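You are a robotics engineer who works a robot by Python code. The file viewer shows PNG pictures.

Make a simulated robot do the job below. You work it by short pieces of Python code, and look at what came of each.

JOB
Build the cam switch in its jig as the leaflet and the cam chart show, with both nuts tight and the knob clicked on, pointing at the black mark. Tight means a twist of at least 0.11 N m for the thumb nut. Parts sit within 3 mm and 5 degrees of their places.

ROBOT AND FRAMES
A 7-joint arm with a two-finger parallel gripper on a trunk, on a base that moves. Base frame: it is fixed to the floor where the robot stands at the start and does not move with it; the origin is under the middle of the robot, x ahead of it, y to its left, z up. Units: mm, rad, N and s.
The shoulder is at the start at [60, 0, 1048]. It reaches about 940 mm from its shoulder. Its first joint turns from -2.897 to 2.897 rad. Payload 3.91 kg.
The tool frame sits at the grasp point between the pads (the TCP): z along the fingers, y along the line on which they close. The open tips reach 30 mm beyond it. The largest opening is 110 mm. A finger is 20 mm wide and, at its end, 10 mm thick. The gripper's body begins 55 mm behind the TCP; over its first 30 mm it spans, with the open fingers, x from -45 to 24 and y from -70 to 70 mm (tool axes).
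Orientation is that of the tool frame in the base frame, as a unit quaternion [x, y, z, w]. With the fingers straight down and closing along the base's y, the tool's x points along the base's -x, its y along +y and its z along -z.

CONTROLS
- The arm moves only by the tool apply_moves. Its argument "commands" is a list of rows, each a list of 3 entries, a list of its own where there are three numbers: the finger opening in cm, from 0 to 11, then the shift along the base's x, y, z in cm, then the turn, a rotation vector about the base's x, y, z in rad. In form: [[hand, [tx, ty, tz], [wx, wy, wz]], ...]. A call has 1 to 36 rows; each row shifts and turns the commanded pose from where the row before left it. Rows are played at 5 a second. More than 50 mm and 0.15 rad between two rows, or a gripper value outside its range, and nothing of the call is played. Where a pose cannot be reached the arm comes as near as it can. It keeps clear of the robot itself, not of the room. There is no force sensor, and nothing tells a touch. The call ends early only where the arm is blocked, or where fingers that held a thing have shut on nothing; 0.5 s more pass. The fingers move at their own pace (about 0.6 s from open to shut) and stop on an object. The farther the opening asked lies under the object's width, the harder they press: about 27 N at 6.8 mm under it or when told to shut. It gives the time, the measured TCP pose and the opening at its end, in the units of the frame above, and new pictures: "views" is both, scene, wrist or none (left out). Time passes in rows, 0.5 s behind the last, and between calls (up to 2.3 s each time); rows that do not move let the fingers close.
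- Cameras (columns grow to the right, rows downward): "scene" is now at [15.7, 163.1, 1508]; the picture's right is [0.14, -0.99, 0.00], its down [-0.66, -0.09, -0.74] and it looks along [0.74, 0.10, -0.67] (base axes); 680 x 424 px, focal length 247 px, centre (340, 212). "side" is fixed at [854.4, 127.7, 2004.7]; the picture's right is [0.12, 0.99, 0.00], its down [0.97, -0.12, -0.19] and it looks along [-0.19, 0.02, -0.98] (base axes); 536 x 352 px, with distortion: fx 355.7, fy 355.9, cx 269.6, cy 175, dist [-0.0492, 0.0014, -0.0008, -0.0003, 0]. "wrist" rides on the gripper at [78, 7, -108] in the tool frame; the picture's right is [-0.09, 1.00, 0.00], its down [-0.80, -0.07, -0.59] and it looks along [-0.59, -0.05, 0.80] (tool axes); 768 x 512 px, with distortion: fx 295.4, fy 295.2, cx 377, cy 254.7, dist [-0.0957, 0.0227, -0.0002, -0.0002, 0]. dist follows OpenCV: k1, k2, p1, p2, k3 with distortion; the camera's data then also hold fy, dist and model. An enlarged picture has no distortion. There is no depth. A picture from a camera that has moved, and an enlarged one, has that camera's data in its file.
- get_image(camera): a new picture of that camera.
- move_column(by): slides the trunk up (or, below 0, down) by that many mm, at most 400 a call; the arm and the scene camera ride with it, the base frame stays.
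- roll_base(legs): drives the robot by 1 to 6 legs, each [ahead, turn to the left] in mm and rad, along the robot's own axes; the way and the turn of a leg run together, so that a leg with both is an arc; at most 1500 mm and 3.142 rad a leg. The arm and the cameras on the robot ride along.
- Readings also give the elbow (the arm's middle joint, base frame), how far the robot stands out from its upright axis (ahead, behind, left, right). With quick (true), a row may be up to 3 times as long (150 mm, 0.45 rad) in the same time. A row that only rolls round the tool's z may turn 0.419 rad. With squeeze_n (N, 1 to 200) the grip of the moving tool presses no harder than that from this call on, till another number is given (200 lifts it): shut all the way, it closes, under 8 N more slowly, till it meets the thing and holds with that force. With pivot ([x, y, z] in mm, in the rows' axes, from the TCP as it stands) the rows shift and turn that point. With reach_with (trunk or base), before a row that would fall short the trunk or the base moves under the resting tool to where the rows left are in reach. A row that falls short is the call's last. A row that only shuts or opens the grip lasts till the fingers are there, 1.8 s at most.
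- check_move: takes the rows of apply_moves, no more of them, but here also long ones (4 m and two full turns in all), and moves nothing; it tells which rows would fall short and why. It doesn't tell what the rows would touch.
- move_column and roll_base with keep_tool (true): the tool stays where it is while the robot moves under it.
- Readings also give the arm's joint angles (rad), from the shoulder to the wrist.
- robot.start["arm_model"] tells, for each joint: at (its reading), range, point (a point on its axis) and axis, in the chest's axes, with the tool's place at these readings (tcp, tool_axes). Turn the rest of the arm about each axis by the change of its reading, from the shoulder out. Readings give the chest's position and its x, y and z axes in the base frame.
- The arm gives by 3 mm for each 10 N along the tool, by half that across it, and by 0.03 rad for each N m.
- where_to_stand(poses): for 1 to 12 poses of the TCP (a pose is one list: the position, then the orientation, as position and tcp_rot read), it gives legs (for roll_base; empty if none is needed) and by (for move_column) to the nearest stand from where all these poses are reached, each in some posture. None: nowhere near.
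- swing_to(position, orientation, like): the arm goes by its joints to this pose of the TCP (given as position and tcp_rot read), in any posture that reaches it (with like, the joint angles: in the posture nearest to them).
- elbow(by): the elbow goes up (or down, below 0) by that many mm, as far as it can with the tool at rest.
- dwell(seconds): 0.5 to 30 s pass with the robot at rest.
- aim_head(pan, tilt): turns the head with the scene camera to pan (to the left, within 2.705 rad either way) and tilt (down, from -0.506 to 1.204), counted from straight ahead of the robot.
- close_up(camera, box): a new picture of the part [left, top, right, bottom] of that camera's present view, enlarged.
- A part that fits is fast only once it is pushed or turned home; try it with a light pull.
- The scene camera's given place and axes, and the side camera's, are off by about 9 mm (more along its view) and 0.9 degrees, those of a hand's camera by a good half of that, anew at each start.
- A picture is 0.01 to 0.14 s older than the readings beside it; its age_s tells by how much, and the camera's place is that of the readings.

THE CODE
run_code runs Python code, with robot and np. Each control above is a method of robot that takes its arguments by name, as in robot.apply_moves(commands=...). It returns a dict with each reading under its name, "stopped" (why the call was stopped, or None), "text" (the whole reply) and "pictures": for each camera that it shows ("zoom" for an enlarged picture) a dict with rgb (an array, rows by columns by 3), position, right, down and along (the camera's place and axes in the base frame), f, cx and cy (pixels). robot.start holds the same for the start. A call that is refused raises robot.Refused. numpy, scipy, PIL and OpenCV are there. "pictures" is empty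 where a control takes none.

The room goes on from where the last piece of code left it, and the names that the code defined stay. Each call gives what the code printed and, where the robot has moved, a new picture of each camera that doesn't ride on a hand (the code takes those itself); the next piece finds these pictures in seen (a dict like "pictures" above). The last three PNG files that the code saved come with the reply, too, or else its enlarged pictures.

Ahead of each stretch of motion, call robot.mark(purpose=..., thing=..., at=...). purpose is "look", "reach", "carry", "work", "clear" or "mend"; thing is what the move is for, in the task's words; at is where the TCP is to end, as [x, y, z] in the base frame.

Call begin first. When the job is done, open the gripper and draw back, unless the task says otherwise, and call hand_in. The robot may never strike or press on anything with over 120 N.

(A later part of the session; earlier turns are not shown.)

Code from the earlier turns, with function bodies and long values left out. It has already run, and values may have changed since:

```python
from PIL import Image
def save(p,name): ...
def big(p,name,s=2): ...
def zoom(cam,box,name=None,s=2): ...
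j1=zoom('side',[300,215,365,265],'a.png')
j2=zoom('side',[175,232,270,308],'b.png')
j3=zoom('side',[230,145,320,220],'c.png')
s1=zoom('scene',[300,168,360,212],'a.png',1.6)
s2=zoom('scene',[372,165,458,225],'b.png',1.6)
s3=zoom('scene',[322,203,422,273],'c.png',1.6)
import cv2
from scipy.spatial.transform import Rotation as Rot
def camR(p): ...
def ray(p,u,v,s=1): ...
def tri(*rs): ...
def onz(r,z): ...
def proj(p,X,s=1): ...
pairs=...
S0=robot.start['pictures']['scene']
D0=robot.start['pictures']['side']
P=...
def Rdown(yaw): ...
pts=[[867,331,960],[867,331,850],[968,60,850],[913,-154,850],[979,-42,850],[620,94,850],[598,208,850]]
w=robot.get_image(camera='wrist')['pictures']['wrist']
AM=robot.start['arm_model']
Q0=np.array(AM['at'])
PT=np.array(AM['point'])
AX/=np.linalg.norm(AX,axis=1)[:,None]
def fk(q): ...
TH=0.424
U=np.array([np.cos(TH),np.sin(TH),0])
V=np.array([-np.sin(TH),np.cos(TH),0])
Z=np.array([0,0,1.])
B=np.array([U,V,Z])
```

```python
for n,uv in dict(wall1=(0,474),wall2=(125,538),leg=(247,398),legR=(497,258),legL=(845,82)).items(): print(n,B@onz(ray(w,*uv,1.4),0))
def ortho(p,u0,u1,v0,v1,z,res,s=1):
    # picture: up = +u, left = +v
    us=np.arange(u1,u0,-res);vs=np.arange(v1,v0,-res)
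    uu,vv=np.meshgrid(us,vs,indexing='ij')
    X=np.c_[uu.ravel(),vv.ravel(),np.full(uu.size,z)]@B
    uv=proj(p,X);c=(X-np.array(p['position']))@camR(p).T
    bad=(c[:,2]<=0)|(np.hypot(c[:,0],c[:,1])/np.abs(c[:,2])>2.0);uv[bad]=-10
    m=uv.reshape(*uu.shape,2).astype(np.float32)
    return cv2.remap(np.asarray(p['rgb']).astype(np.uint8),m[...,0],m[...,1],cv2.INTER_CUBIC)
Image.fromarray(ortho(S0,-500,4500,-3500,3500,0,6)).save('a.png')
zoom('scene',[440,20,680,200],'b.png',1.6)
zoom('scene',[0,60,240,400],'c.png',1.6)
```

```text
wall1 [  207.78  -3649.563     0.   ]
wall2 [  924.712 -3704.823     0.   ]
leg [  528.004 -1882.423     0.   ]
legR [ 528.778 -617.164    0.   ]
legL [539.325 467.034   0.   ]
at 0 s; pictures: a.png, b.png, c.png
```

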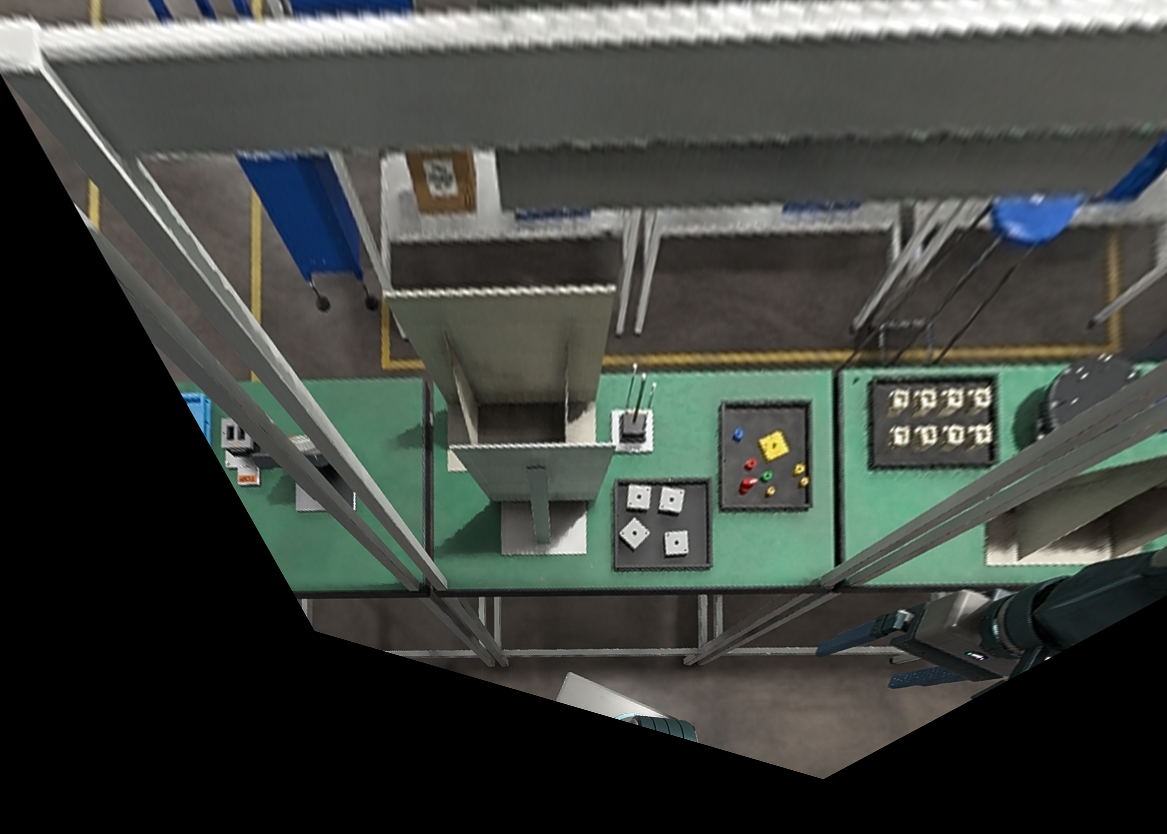

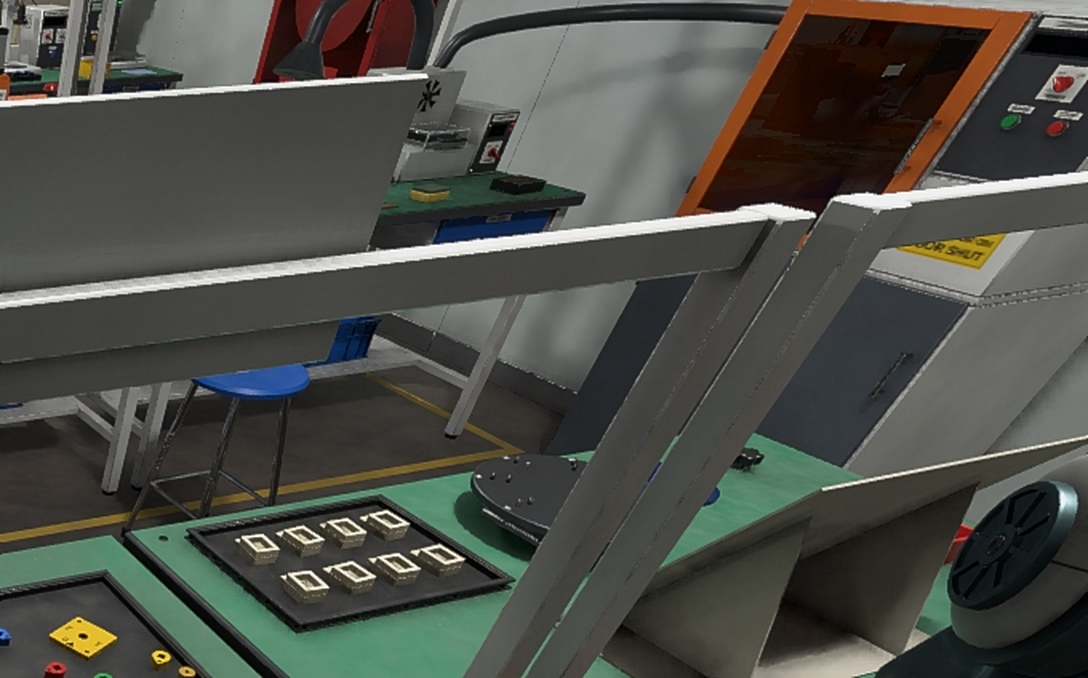

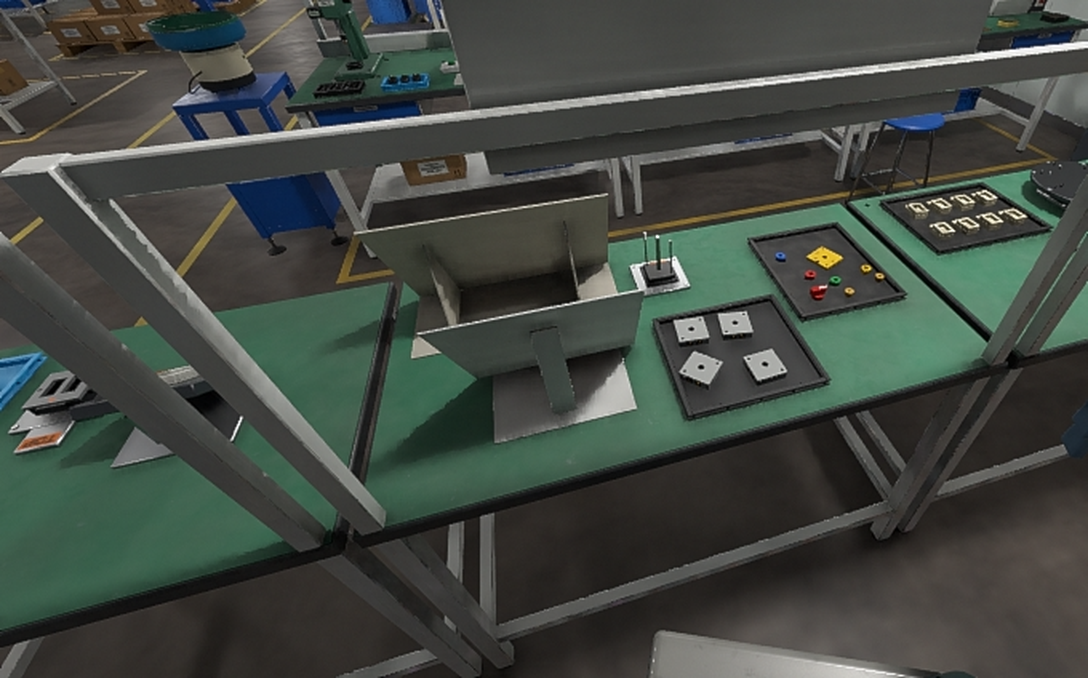

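```python
def boxd(Pts,lo,hi):
    d=np.maximum(np.maximum(np.array(lo)-Pts,Pts-np.array(hi)),0);return np.linalg.norm(d,axis=1).min()
OBS={'sign':([515,-304,1305],[527,200,1445]),'beam':([493,-600,1332],[527,500,1366]),'post':([493,-660,0],[527,-572,1366]),'chart':([585,47,810],[740,341,1069]),'leaf':([860,47,810],[1018,461,1069])}
def armpts(S,W,sw):
    L1=np.hypot(380,37.8);L2=np.hypot(350,37.8);d=np.linalg.norm(W-S)
    if d>L1+L2-1: return None
    a=(W-S)/d;up=Z-a*a[2];up/=np.linalg.norm(up);rt=np.cross(a,up)
    n=up*np.cos(sw)+rt*np.sin(sw)
    x=(L1**2-L2**2+d*d)/2/d;h=np.sqrt(L1**2-x*x);E=S+a*x+n*h
    k=np.cross(a,n)
    e1=(E-S)/L1;e2=(W-E)/L2
    E1=E+np.cross(k,e1)*38;E2=E+np.cross(k,e2)*38
    t=np.linspace(0,1,25)[:,None]
    return np.vstack([S+(E1-S)*t*0.85,[E],W+(E2-W)*t*0.85]),E,d
work=[(926,-55,850),(926,-55,965),(949,-32,965),(907,-343,840),(907,-343,930),(769,-516,840),(769,-516,900),(743,-426,840),(743,-426,900),(830,-300,950),(603,-170,845),(603,-170,900),(630,-56,845),(630,-56,900),(725,-110,845),(725,-110,930),(800,-100,960)]
for bv in (-200,-280,-350):
  for sz in (860,900,950,1000,1048):
    S=np.array([300,bv,sz]);out=[]
    for sw in (0,0.35,0.7,1.0,1.3):
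        m=1e9;dm=0;dn=1e9
        for p in work:
            r=armpts(S,np.array(p)+[0,0,205],sw)
            if r is None: dm=999;continue
            dm=max(dm,r[2]);dn=min(dn,r[2])
            for k,(lo,hi) in OBS.items():
                c=boxd(r[0],lo,hi)
                if c<m:m=c;km=k
        out.append(f'{m:4.0f}{km[0]}')
    print(bv,sz,out,round(dm),round(dn))
```

```text
-200 860 ['  73s', '  80s', '  83p', '  47p', '  18p'] 999 359
-200 900 ['  42s', '  49s', '  76p', '  39p', '  12p'] 723 339
-200 950 ['  11s', '   9s', '  50s', '  29p', '   5p'] 706 320
-200 1000 ['   0s', '   0s', '  29s', '  20p', '   0p'] 692 309
-200 1048 ['   0b', '   0b', '  16b', '  13p', '   0p'] 681 304
-280 860 ['  78s', '  77s', '  36p', '   0p', '   0p'] 999 374
-280 900 ['  49s', '  47s', '  27p', '   0p', '   0p'] 999 356
-280 950 ['  13s', '  15s', '  17p', '   0p', '   0p'] 729 338
-280 1000 ['   0s', '   0s', '   7p', '   0p', '   0p'] 715 326
-280 1048 ['   0b', '   0b', '   3b', '   0p', '   0p'] 705 322
-350 860 ['  81s', '  62p', '   0p', '   0p', '   0p'] 999 400
-350 900 ['  51s', '  54s', '   0p', '   0p', '   0p'] 999 383
-350 950 ['  14s', '  21s', '   0p', '   0p', '   5p'] 999 366
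-350 1000 ['   0s', '   1b', '   0p', '   0p', '   5p'] 999 356
-350 1048 ['   0b', '   0b', '   0p', '   0p', '   6p'] 999 352
at 0 s; pictures: none, as the robot has not moved
```

```python
def grid(im,u0,u1,v0,v1,res,step=500):
    im=im.copy()
    for u in np.arange(np.ceil(u0/step)*step,u1,step):
        y=int((u1-u)/res);cv2.line(im,(0,y),(im.shape[1],y),(255,0,0),1);cv2.putText(im,f'u{u:.0f}',(2,y-2),0,0.45,(0,255,255),1)
    for v in np.arange(np.ceil(v0/step)*step,v1,step):
        x=int((v1-v)/res);cv2.line(im,(x,0),(x,im.shape[0]),(255,0,0),1);cv2.putText(im,f'v{v:.0f}',(x+2,12),0,0.45,(0,255,255),1)
    return im
Image.fromarray(grid(ortho(w,-1200,2600,-4000,1000,0,5),-1200,2600,-4000,1000,5)).save('a.png')
Image.fromarray(grid(ortho(D0,-1200,2600,-4000,1000,0,5),-1200,2600,-4000,1000,5)).save('b.png')
print(B@onz(ray(S0,1185,271,2),810))
print(B@onz(ray(w,95,582,1.4),810))
```

```text
[ 1082.317 -1844.611   810.   ]
[  492.367 -1820.353   810.   ]
at 0 s; pictures: a.png, b.png
```

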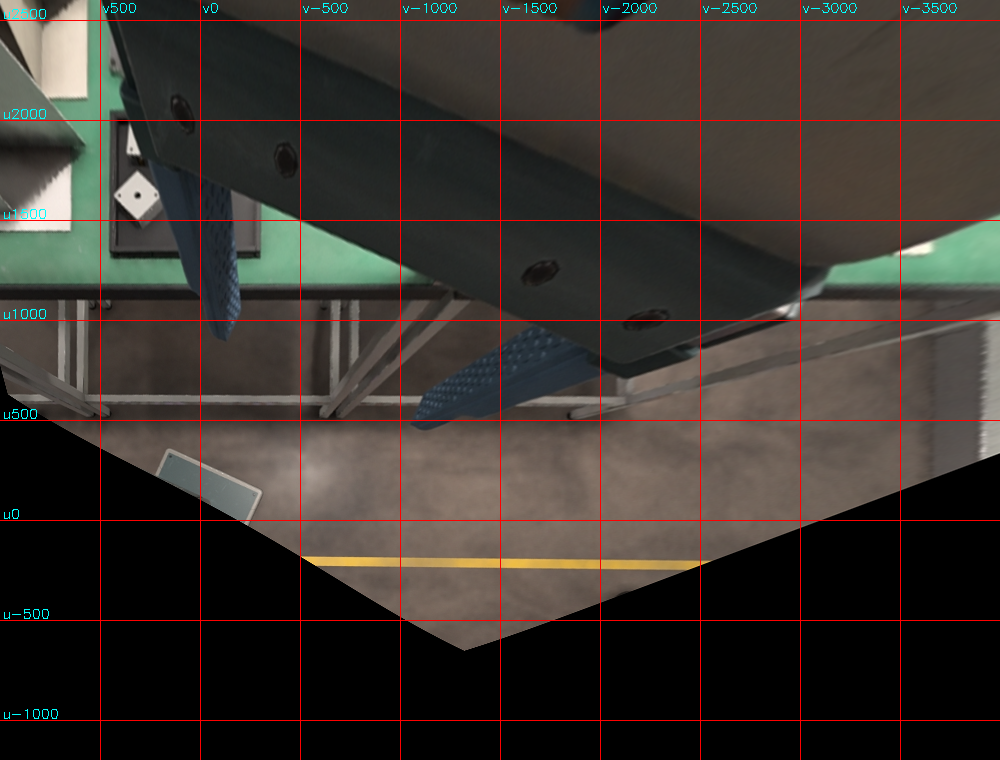

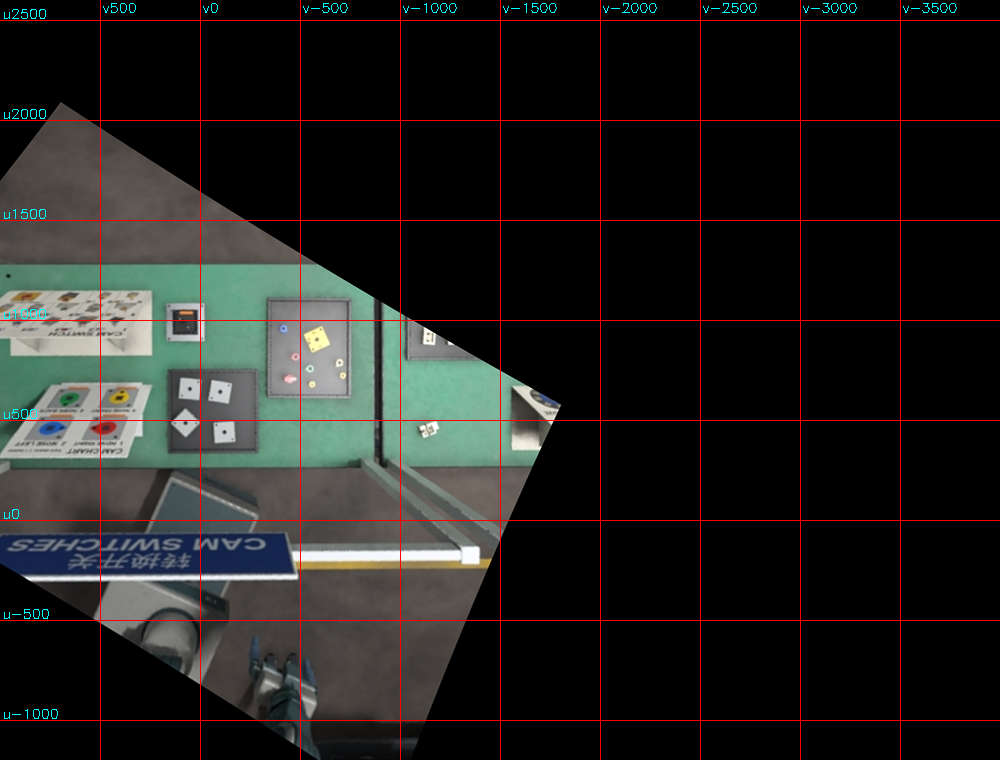

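```python
def b2w(p): return np.array(p,float)@B
def w2b(p): return B@np.array(p,float)
ST=dict(robot.start)
def upd(r,pr=True):
    global ST
    if 'position' in r: ST=dict(r)
    if r.get('stopped'): print('STOPPED:',r['stopped'])
    if pr: status()
    return r
def wrap(a): return (a+np.pi)%(2*np.pi)-np.pi
def basepose():
    x,y,h=ST['robot x, y, heading'];p=w2b([x,y,0]);return np.array([p[0],p[1],wrap(h-TH)])
def status():
    print('t',ST['time_s'],'tcp(uvz)',w2b(ST['position']),'open',ST['opening'],'base',basepose(),'q',ST['joint angles'],'elbow',w2b(ST['elbow']),'chest z',ST['chest position'][2])
def simlegs(p,legs):
    u,v,h=p
    for L,a in legs:
        if abs(a)<1e-6: u+=L*np.cos(h);v+=L*np.sin(h)
        else:
            r=L/a;u+=r*(np.sin(h+a)-np.sin(h));v-=r*(np.cos(h+a)-np.cos(h));h+=a
    return np.array([u,v,h])
def tcp_after(legs):
    p=basepose();e=simlegs(p,legs);t=w2b(ST['position'])
    d=Rot.from_euler('z',e[2]-p[2]).apply(t-[p[0],p[1],0])+[e[0],e[1],0]
    return [float(x) for x in b2w(d)]
legs=[[190,-1.147],[1100,0]]
print(simlegs(basepose(),legs))
robot.mark(purpose='reach',thing='cam switch jig, front of the bench',at=tcp_after(legs))
r=upd(robot.roll_base(legs=legs));print(r['text'])
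S1=r['pictures']['scene'];big(S1,'a.png',2)
Image.fromarray(grid(ortho(S1,-1200,2600,-4000,1000,0,5),-1200,2600,-4000,1000,5)).save('b.png')
```

```text
[   94.074 -1251.545    -1.571]
t 8.2 tcp(uvz) [  -77.388 -1521.928  1149.3  ] open 110.0 base [  116.949 -1221.914    -1.545] q [-0.3, -0.312, -0.817, 2.082, -0.236, 1.286, -0.424] elbow [   62.349 -1205.058  1415.9  ] chest z 1049.9
time_s: 8.2
position: [555.6, -1419.0, 1149.3]
tcp_rot: [0.53, 0.848, 0.001, -0.001]
opening: 110.0
joint angles: [-0.3, -0.312, -0.817, 2.082, -0.236, 1.286, -0.424]
elbow: [552.6, -1072.7, 1415.9]
trunk travel left (down, up): [-493.0, 117.0]
robot x, y, heading: [609.3, -1065.6, -1.121]
stands out: [344.0, 259.0, 258.0, 274.0]
chest position: [611.6, -1066.7, 1049.9]
chest axes: [[0.4378, -0.8991, -0.0006], [0.8991, 0.4378, 0.0], [0.0003, -0.0005, 1.0]]
head pan, tilt: [0.14, 0.733]
at 8 s; pictures: scene, side, a.png, b.png
```

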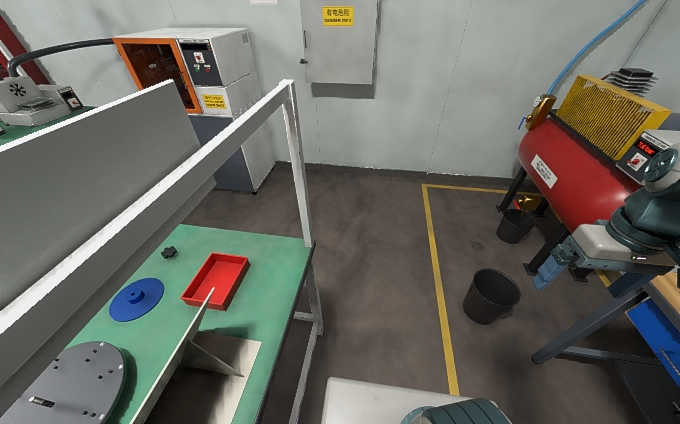

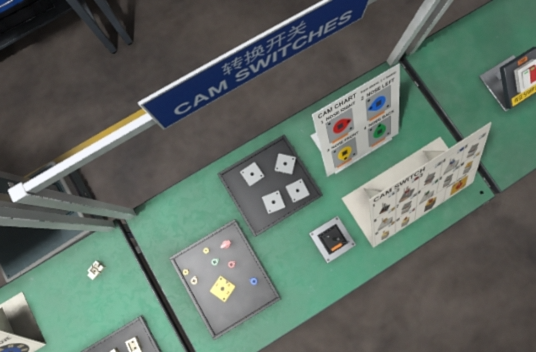

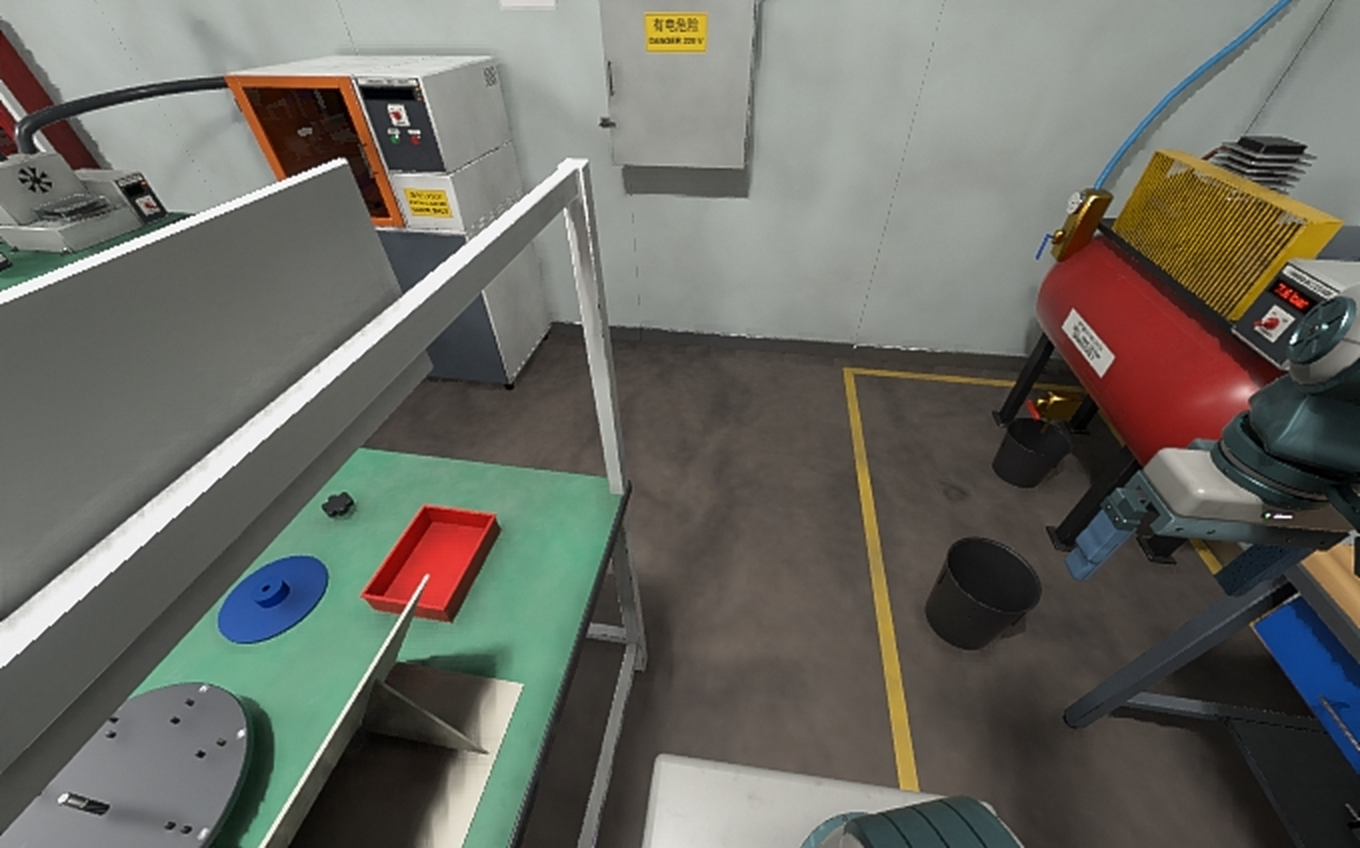

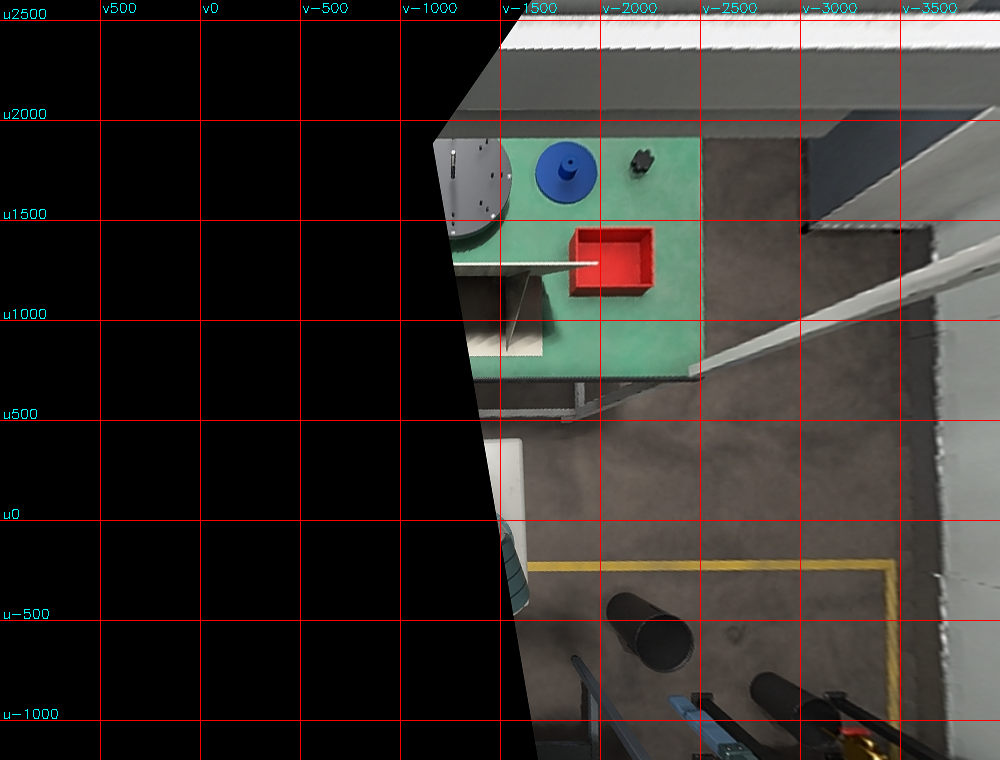

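```python
legs=[[690,0],[700,1.545],[480,0],[440,0.785]]
print(simlegs(basepose(),legs[:2]),simlegs(basepose(),legs))
robot.mark(purpose='reach',thing='cam switch jig, front of the bench',at=tcp_after(legs))
r=upd(robot.roll_base(legs=legs))
S1=r['pictures']['scene'];big(S1,'a.png',2)
Image.fromarray(grid(ortho(S1,-200,3600,-4000,1000,0,5),-200,3600,-4000,1000,5)).save('b.png')
```

```text
[  587.67  -2353.072     0.   ] [ 1463.852 -2189.06      0.785]
t 20.5 tcp(uvz) [ 1829.647 -2114.359  1150.1  ] open 110.0 base [ 1477.001 -2170.554     0.788] q [-0.298, -0.312, -0.815, 2.08, -0.236, 1.286, -0.424] elbow [ 1504.624 -2226.03   1419.   ] chest z 1047.7
at 21 s; pictures: scene, side, a.png, b.png
```

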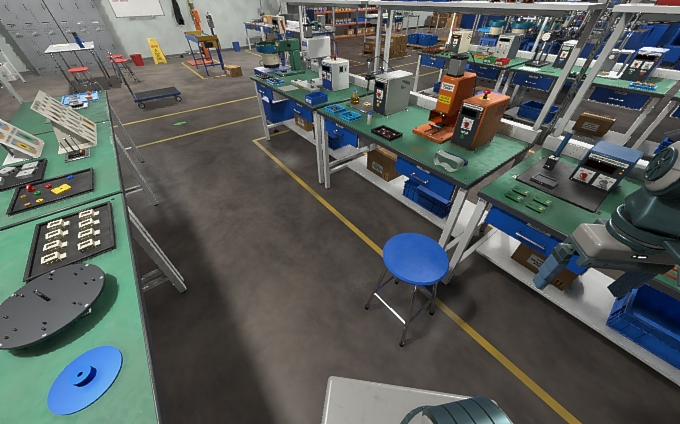

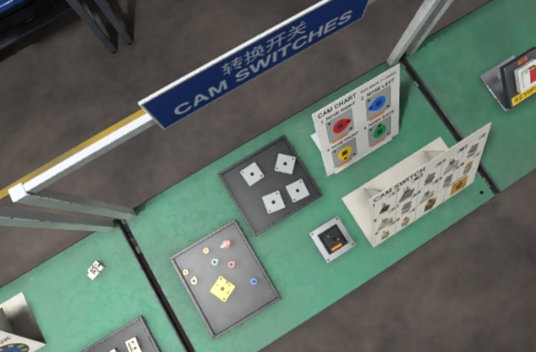

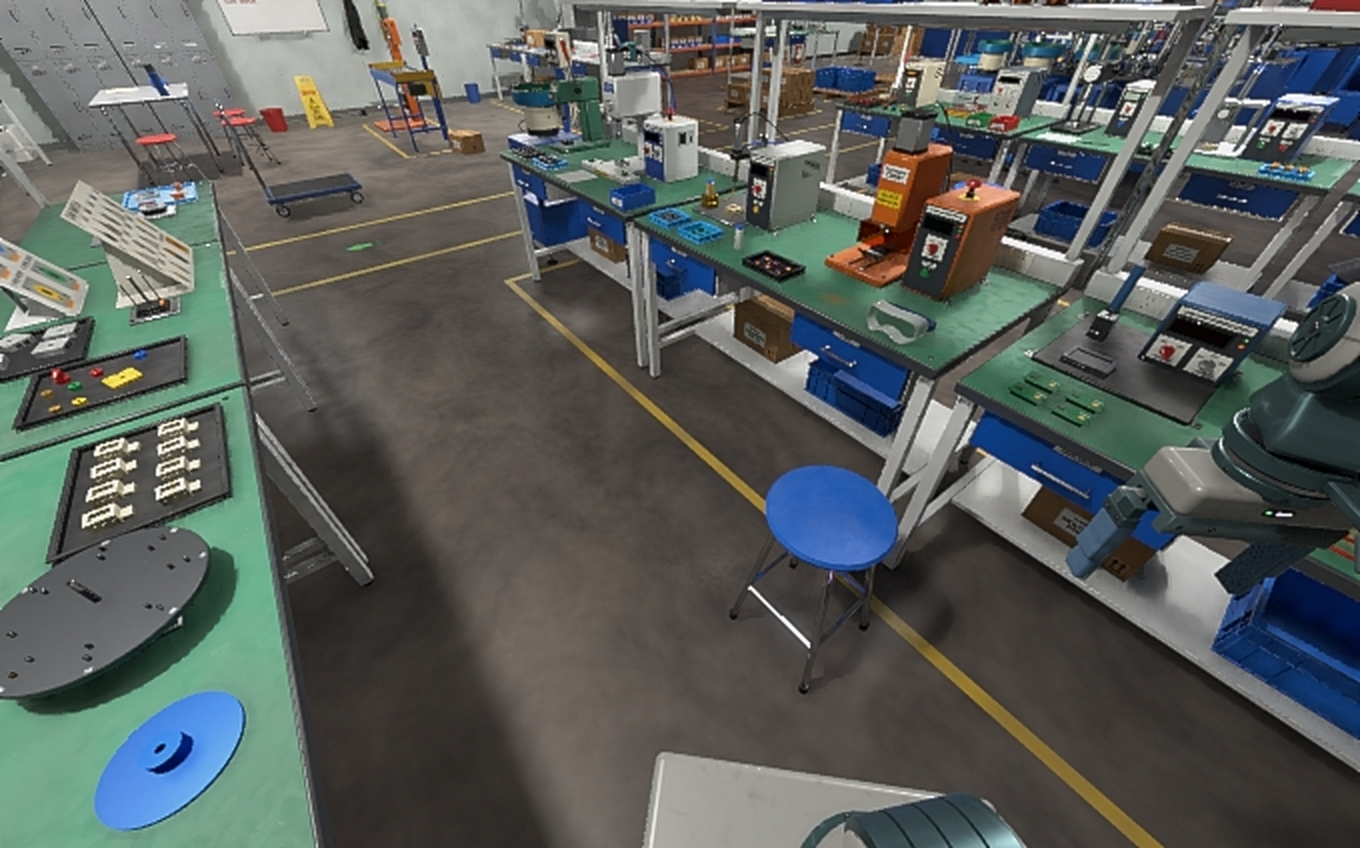

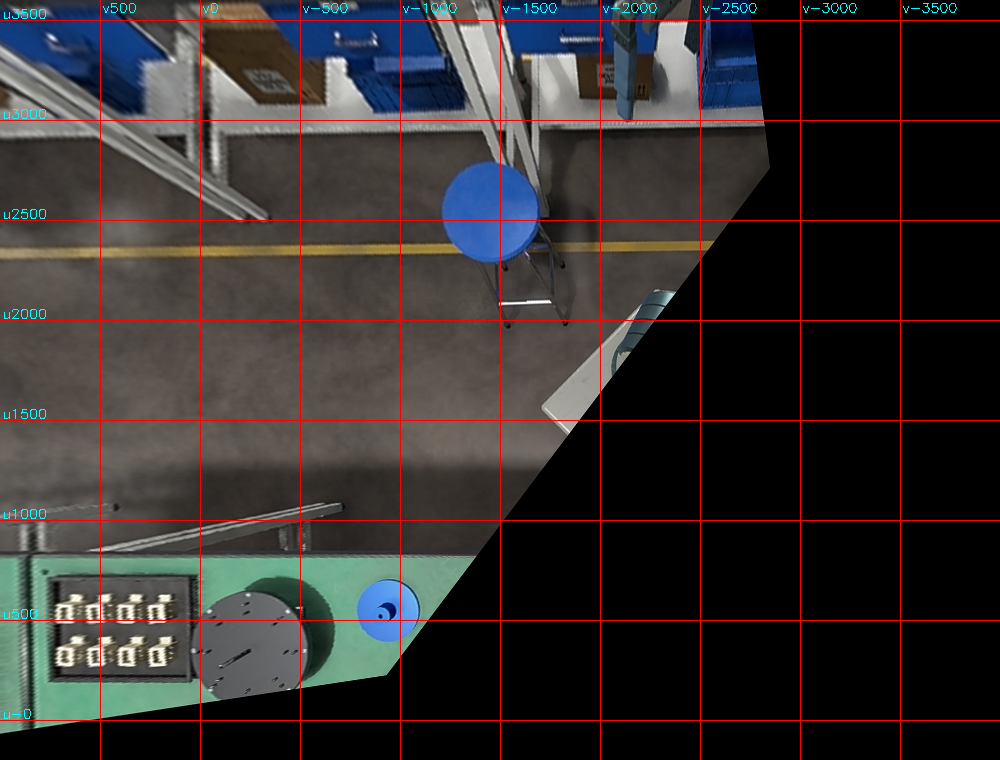

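```python
legs=[[275,0.783],[1300,0]]
robot.mark(purpose='reach',thing='cam switch jig, front of the bench',at=tcp_after(legs))
r=upd(robot.roll_base(legs=legs))
S1=r['pictures']['scene']
im=cv2.resize(np.asarray(S1['rgb']).astype(np.uint8),None,fx=2,fy=2,interpolation=cv2.INTER_CUBIC)
PW={k:tri(ray(a,u,v,2),ray(b,u2,v2,1.6))[0] for k,(a,u,v,b,u2,v2) in pairs.items()}
for k,X in PW.items():
    x,y=proj(S1,X,2)[0];cv2.circle(im,(int(x),int(y)),3,(255,0,255),1)
Image.fromarray(im).save('a.png')
```

```text
t 29.0 tcp(uvz) [1788.551 -323.58  1149.1  ] open 110.0 base [1580.904 -616.379    1.57 ] q [-0.298, -0.312, -0.815, 2.079, -0.236, 1.288, -0.426] elbow [1638.192 -638.946 1417.3  ] chest z 1049.0
at 29 s; pictures: scene, side, a.png
```

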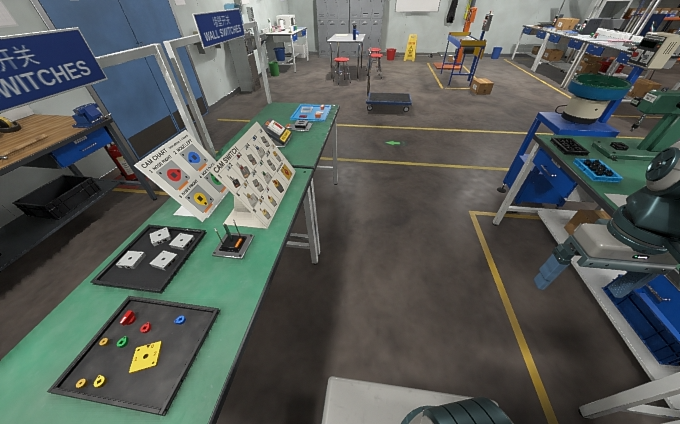

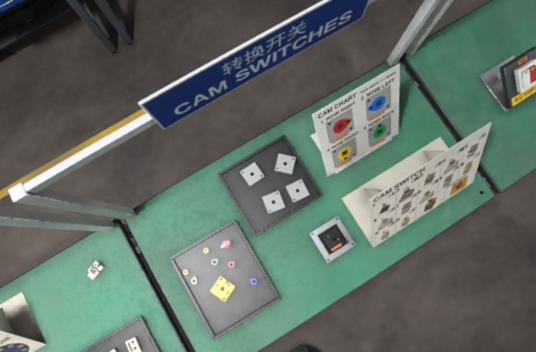

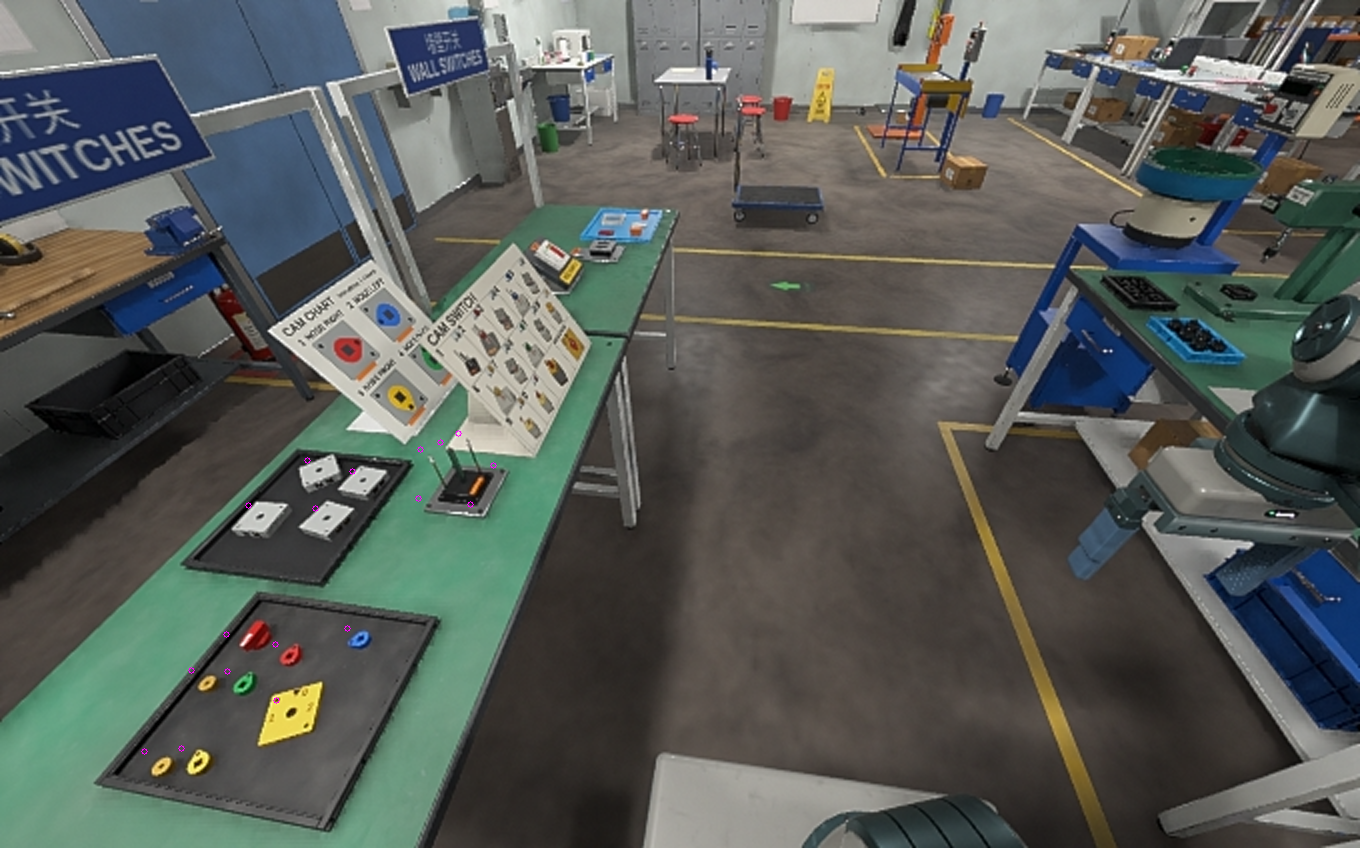

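```python
ST_B=dict(ST)
t1=zoom('scene',[200,214,266,262]);t2=zoom('scene',[62,305,202,395]);t3=zoom('scene',[108,220,200,276])
for uv in [(430,820),(500,630),(600,385)]: print(w2b(onz(ray(S1,*uv,2),805)))
legs=[[190,0],[180,1.571],[125,0]]
print(simlegs(basepose(),legs))
robot.mark(purpose='reach',thing='cam switch jig, front of the bench',at=tcp_after(legs))
r=upd(robot.roll_base(legs=legs))
ST_C=dict(ST)
S2=r['pictures']['scene']
im=cv2.resize(np.asarray(S2['rgb']).astype(np.uint8),None,fx=2,fy=2,interpolation=cv2.INTER_CUBIC)
for k,X in PW.items():
    x,y=proj(S2,X,2)[0];cv2.circle(im,(int(x),int(y)),3,(255,0,255),1)
Image.fromarray(im).save('a.png')
w2=robot.get_image(camera='wrist')['pictures']['wrist'];big(w2,'b.png',1.5)
```

```text
[1125.528 -525.825  805.   ]
[1113.886 -306.619  805.   ]
[1105.252  282.546  805.   ]
[1341.546 -311.637    3.141]
t 35.8 tcp(uvz) [1057.021  -97.173 1151.1  ] open 110.0 base [1346.195 -308.231    3.122] q [-0.298, -0.312, -0.815, 2.08, -0.236, 1.288, -0.426] elbow [1367.629 -253.942 1418.6  ] chest z 1048.0
at 36 s; pictures: scene, side, a.png, b.png
```

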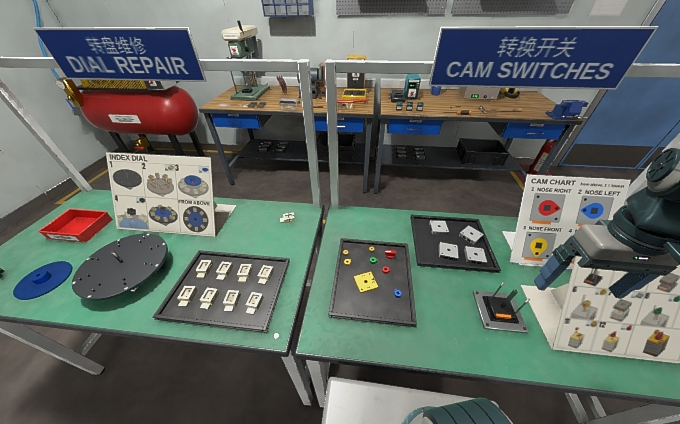

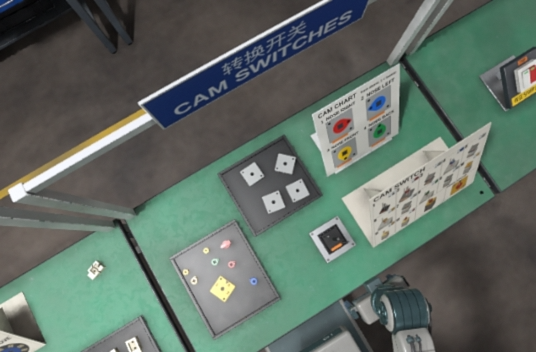

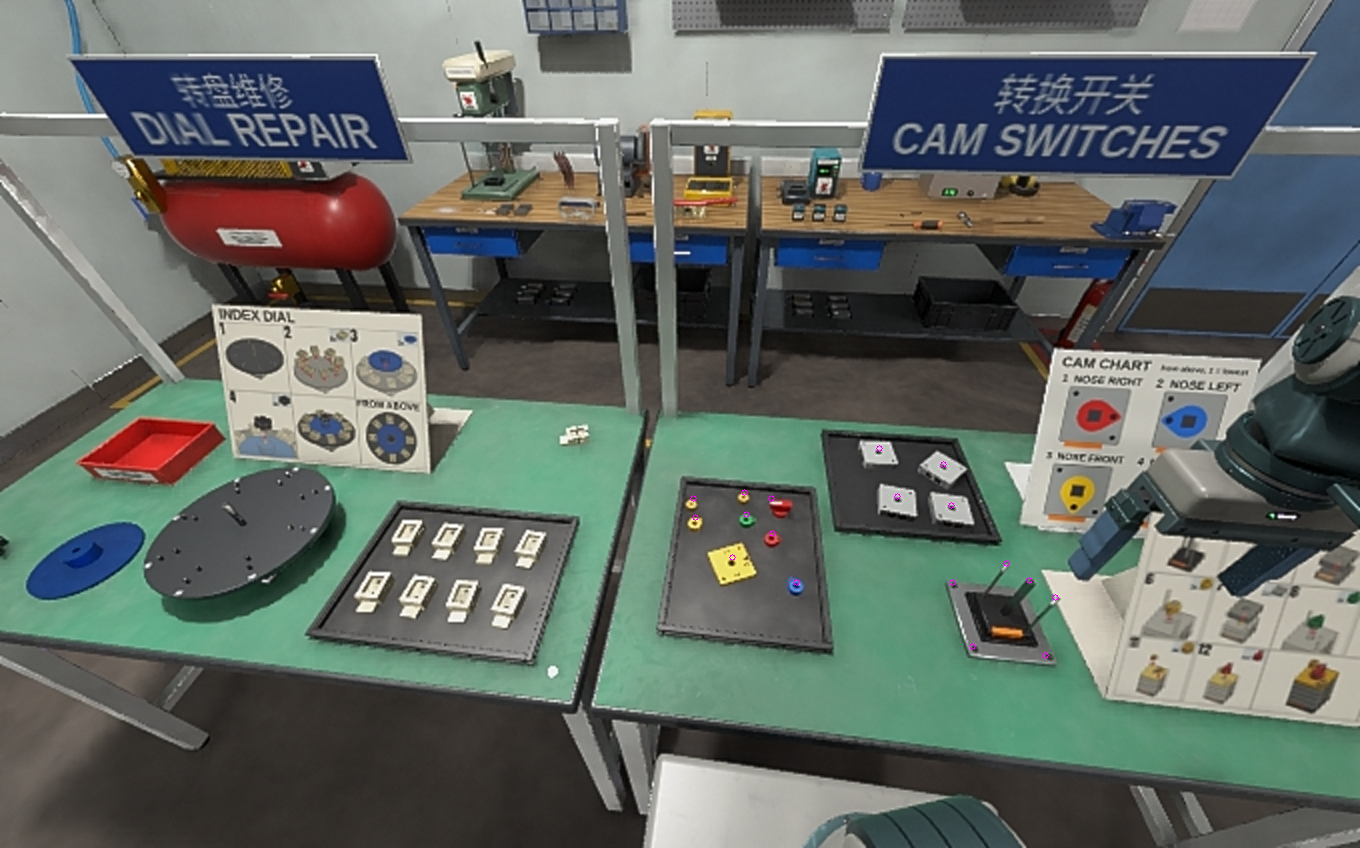

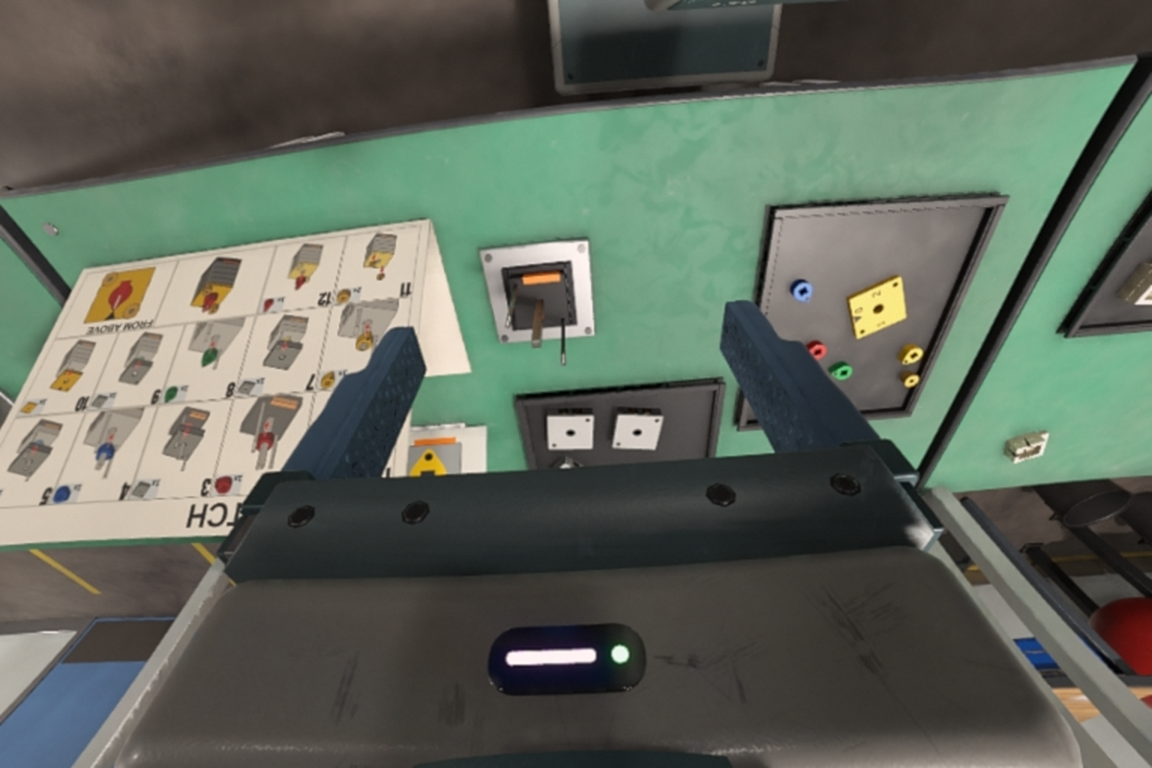

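```python
for box,n in (([150,135,300,250],'a.png'),([20,160,190,275],'b.png'),([0,235,230,345],'c.png')):
    p=zoom('wrist',box);im=Image.fromarray(p['rgb'].astype(np.uint8)).rotate(180);im.resize((int(im.width*1.6),int(im.height*1.6)),Image.LANCZOS).save(n)
```

```text
at 36 s; pictures: a.png, b.png, c.png
```

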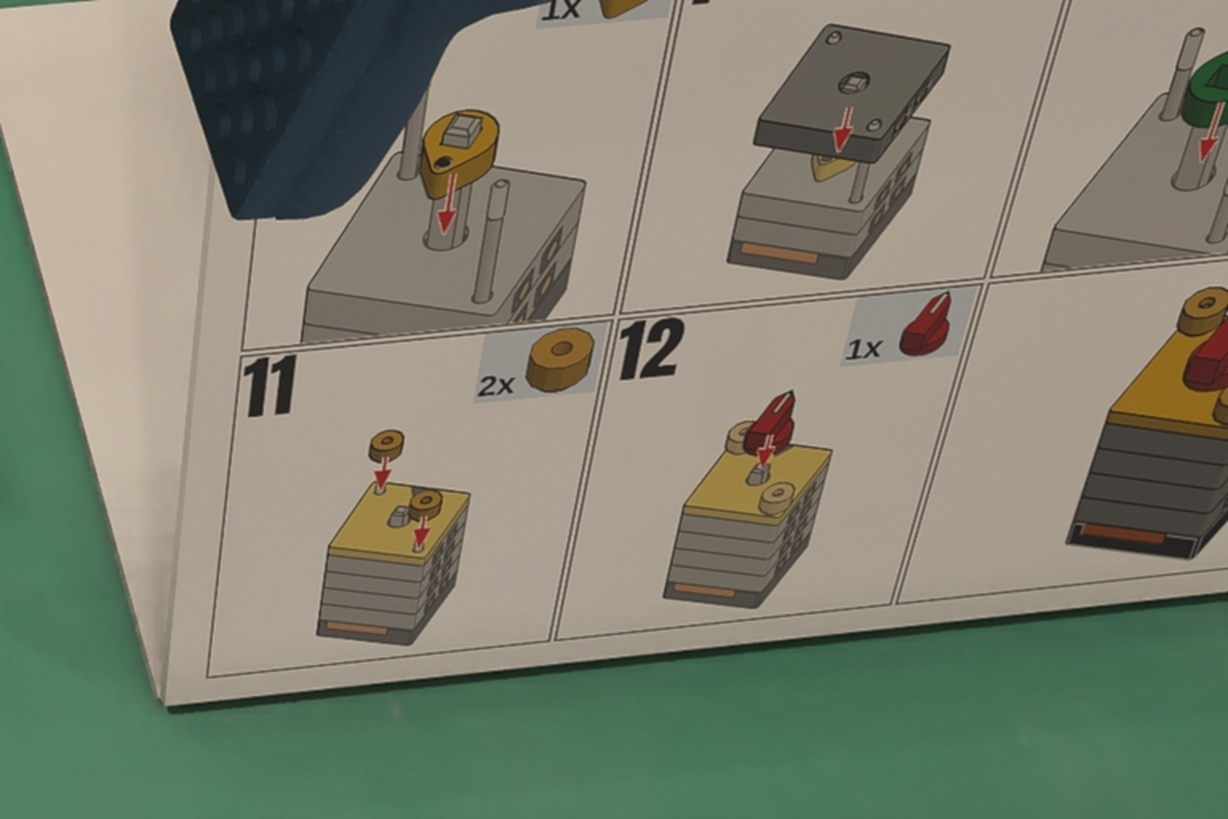

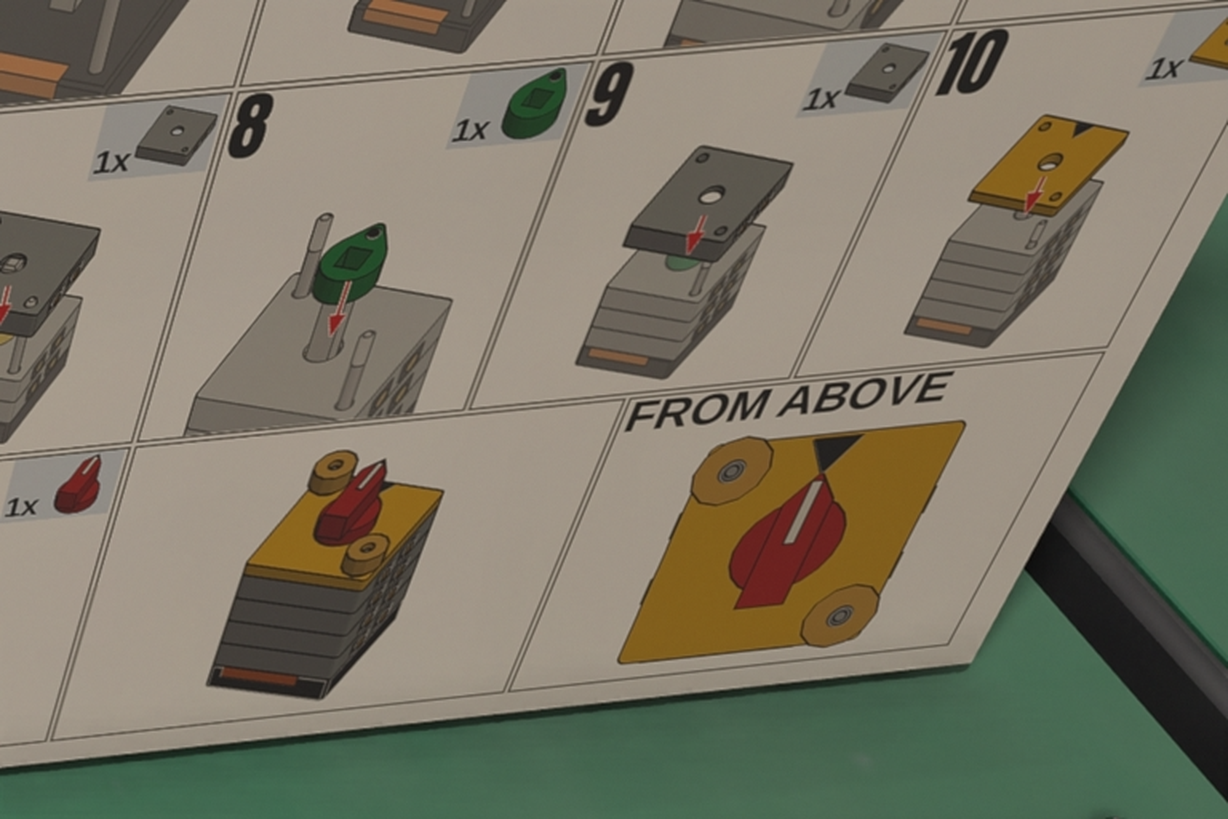

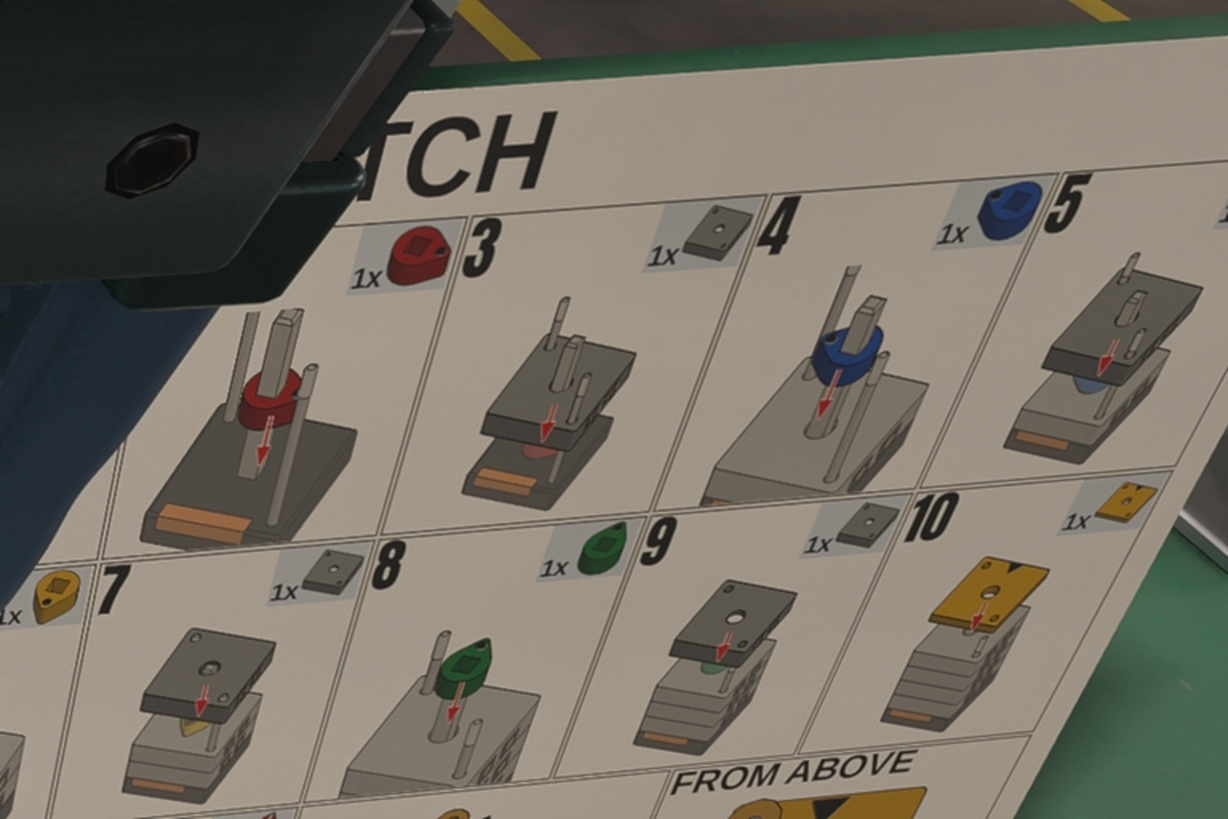

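```python
c1=zoom('scene',[465,276,545,336],'a.png',1.6)
c2=zoom('scene',[330,240,415,302],'b.png',1.6)
c3=zoom('scene',[415,213,500,270],'c.png',1.6)
```

```text
at 36 s; pictures: a.png, b.png, c.png
```

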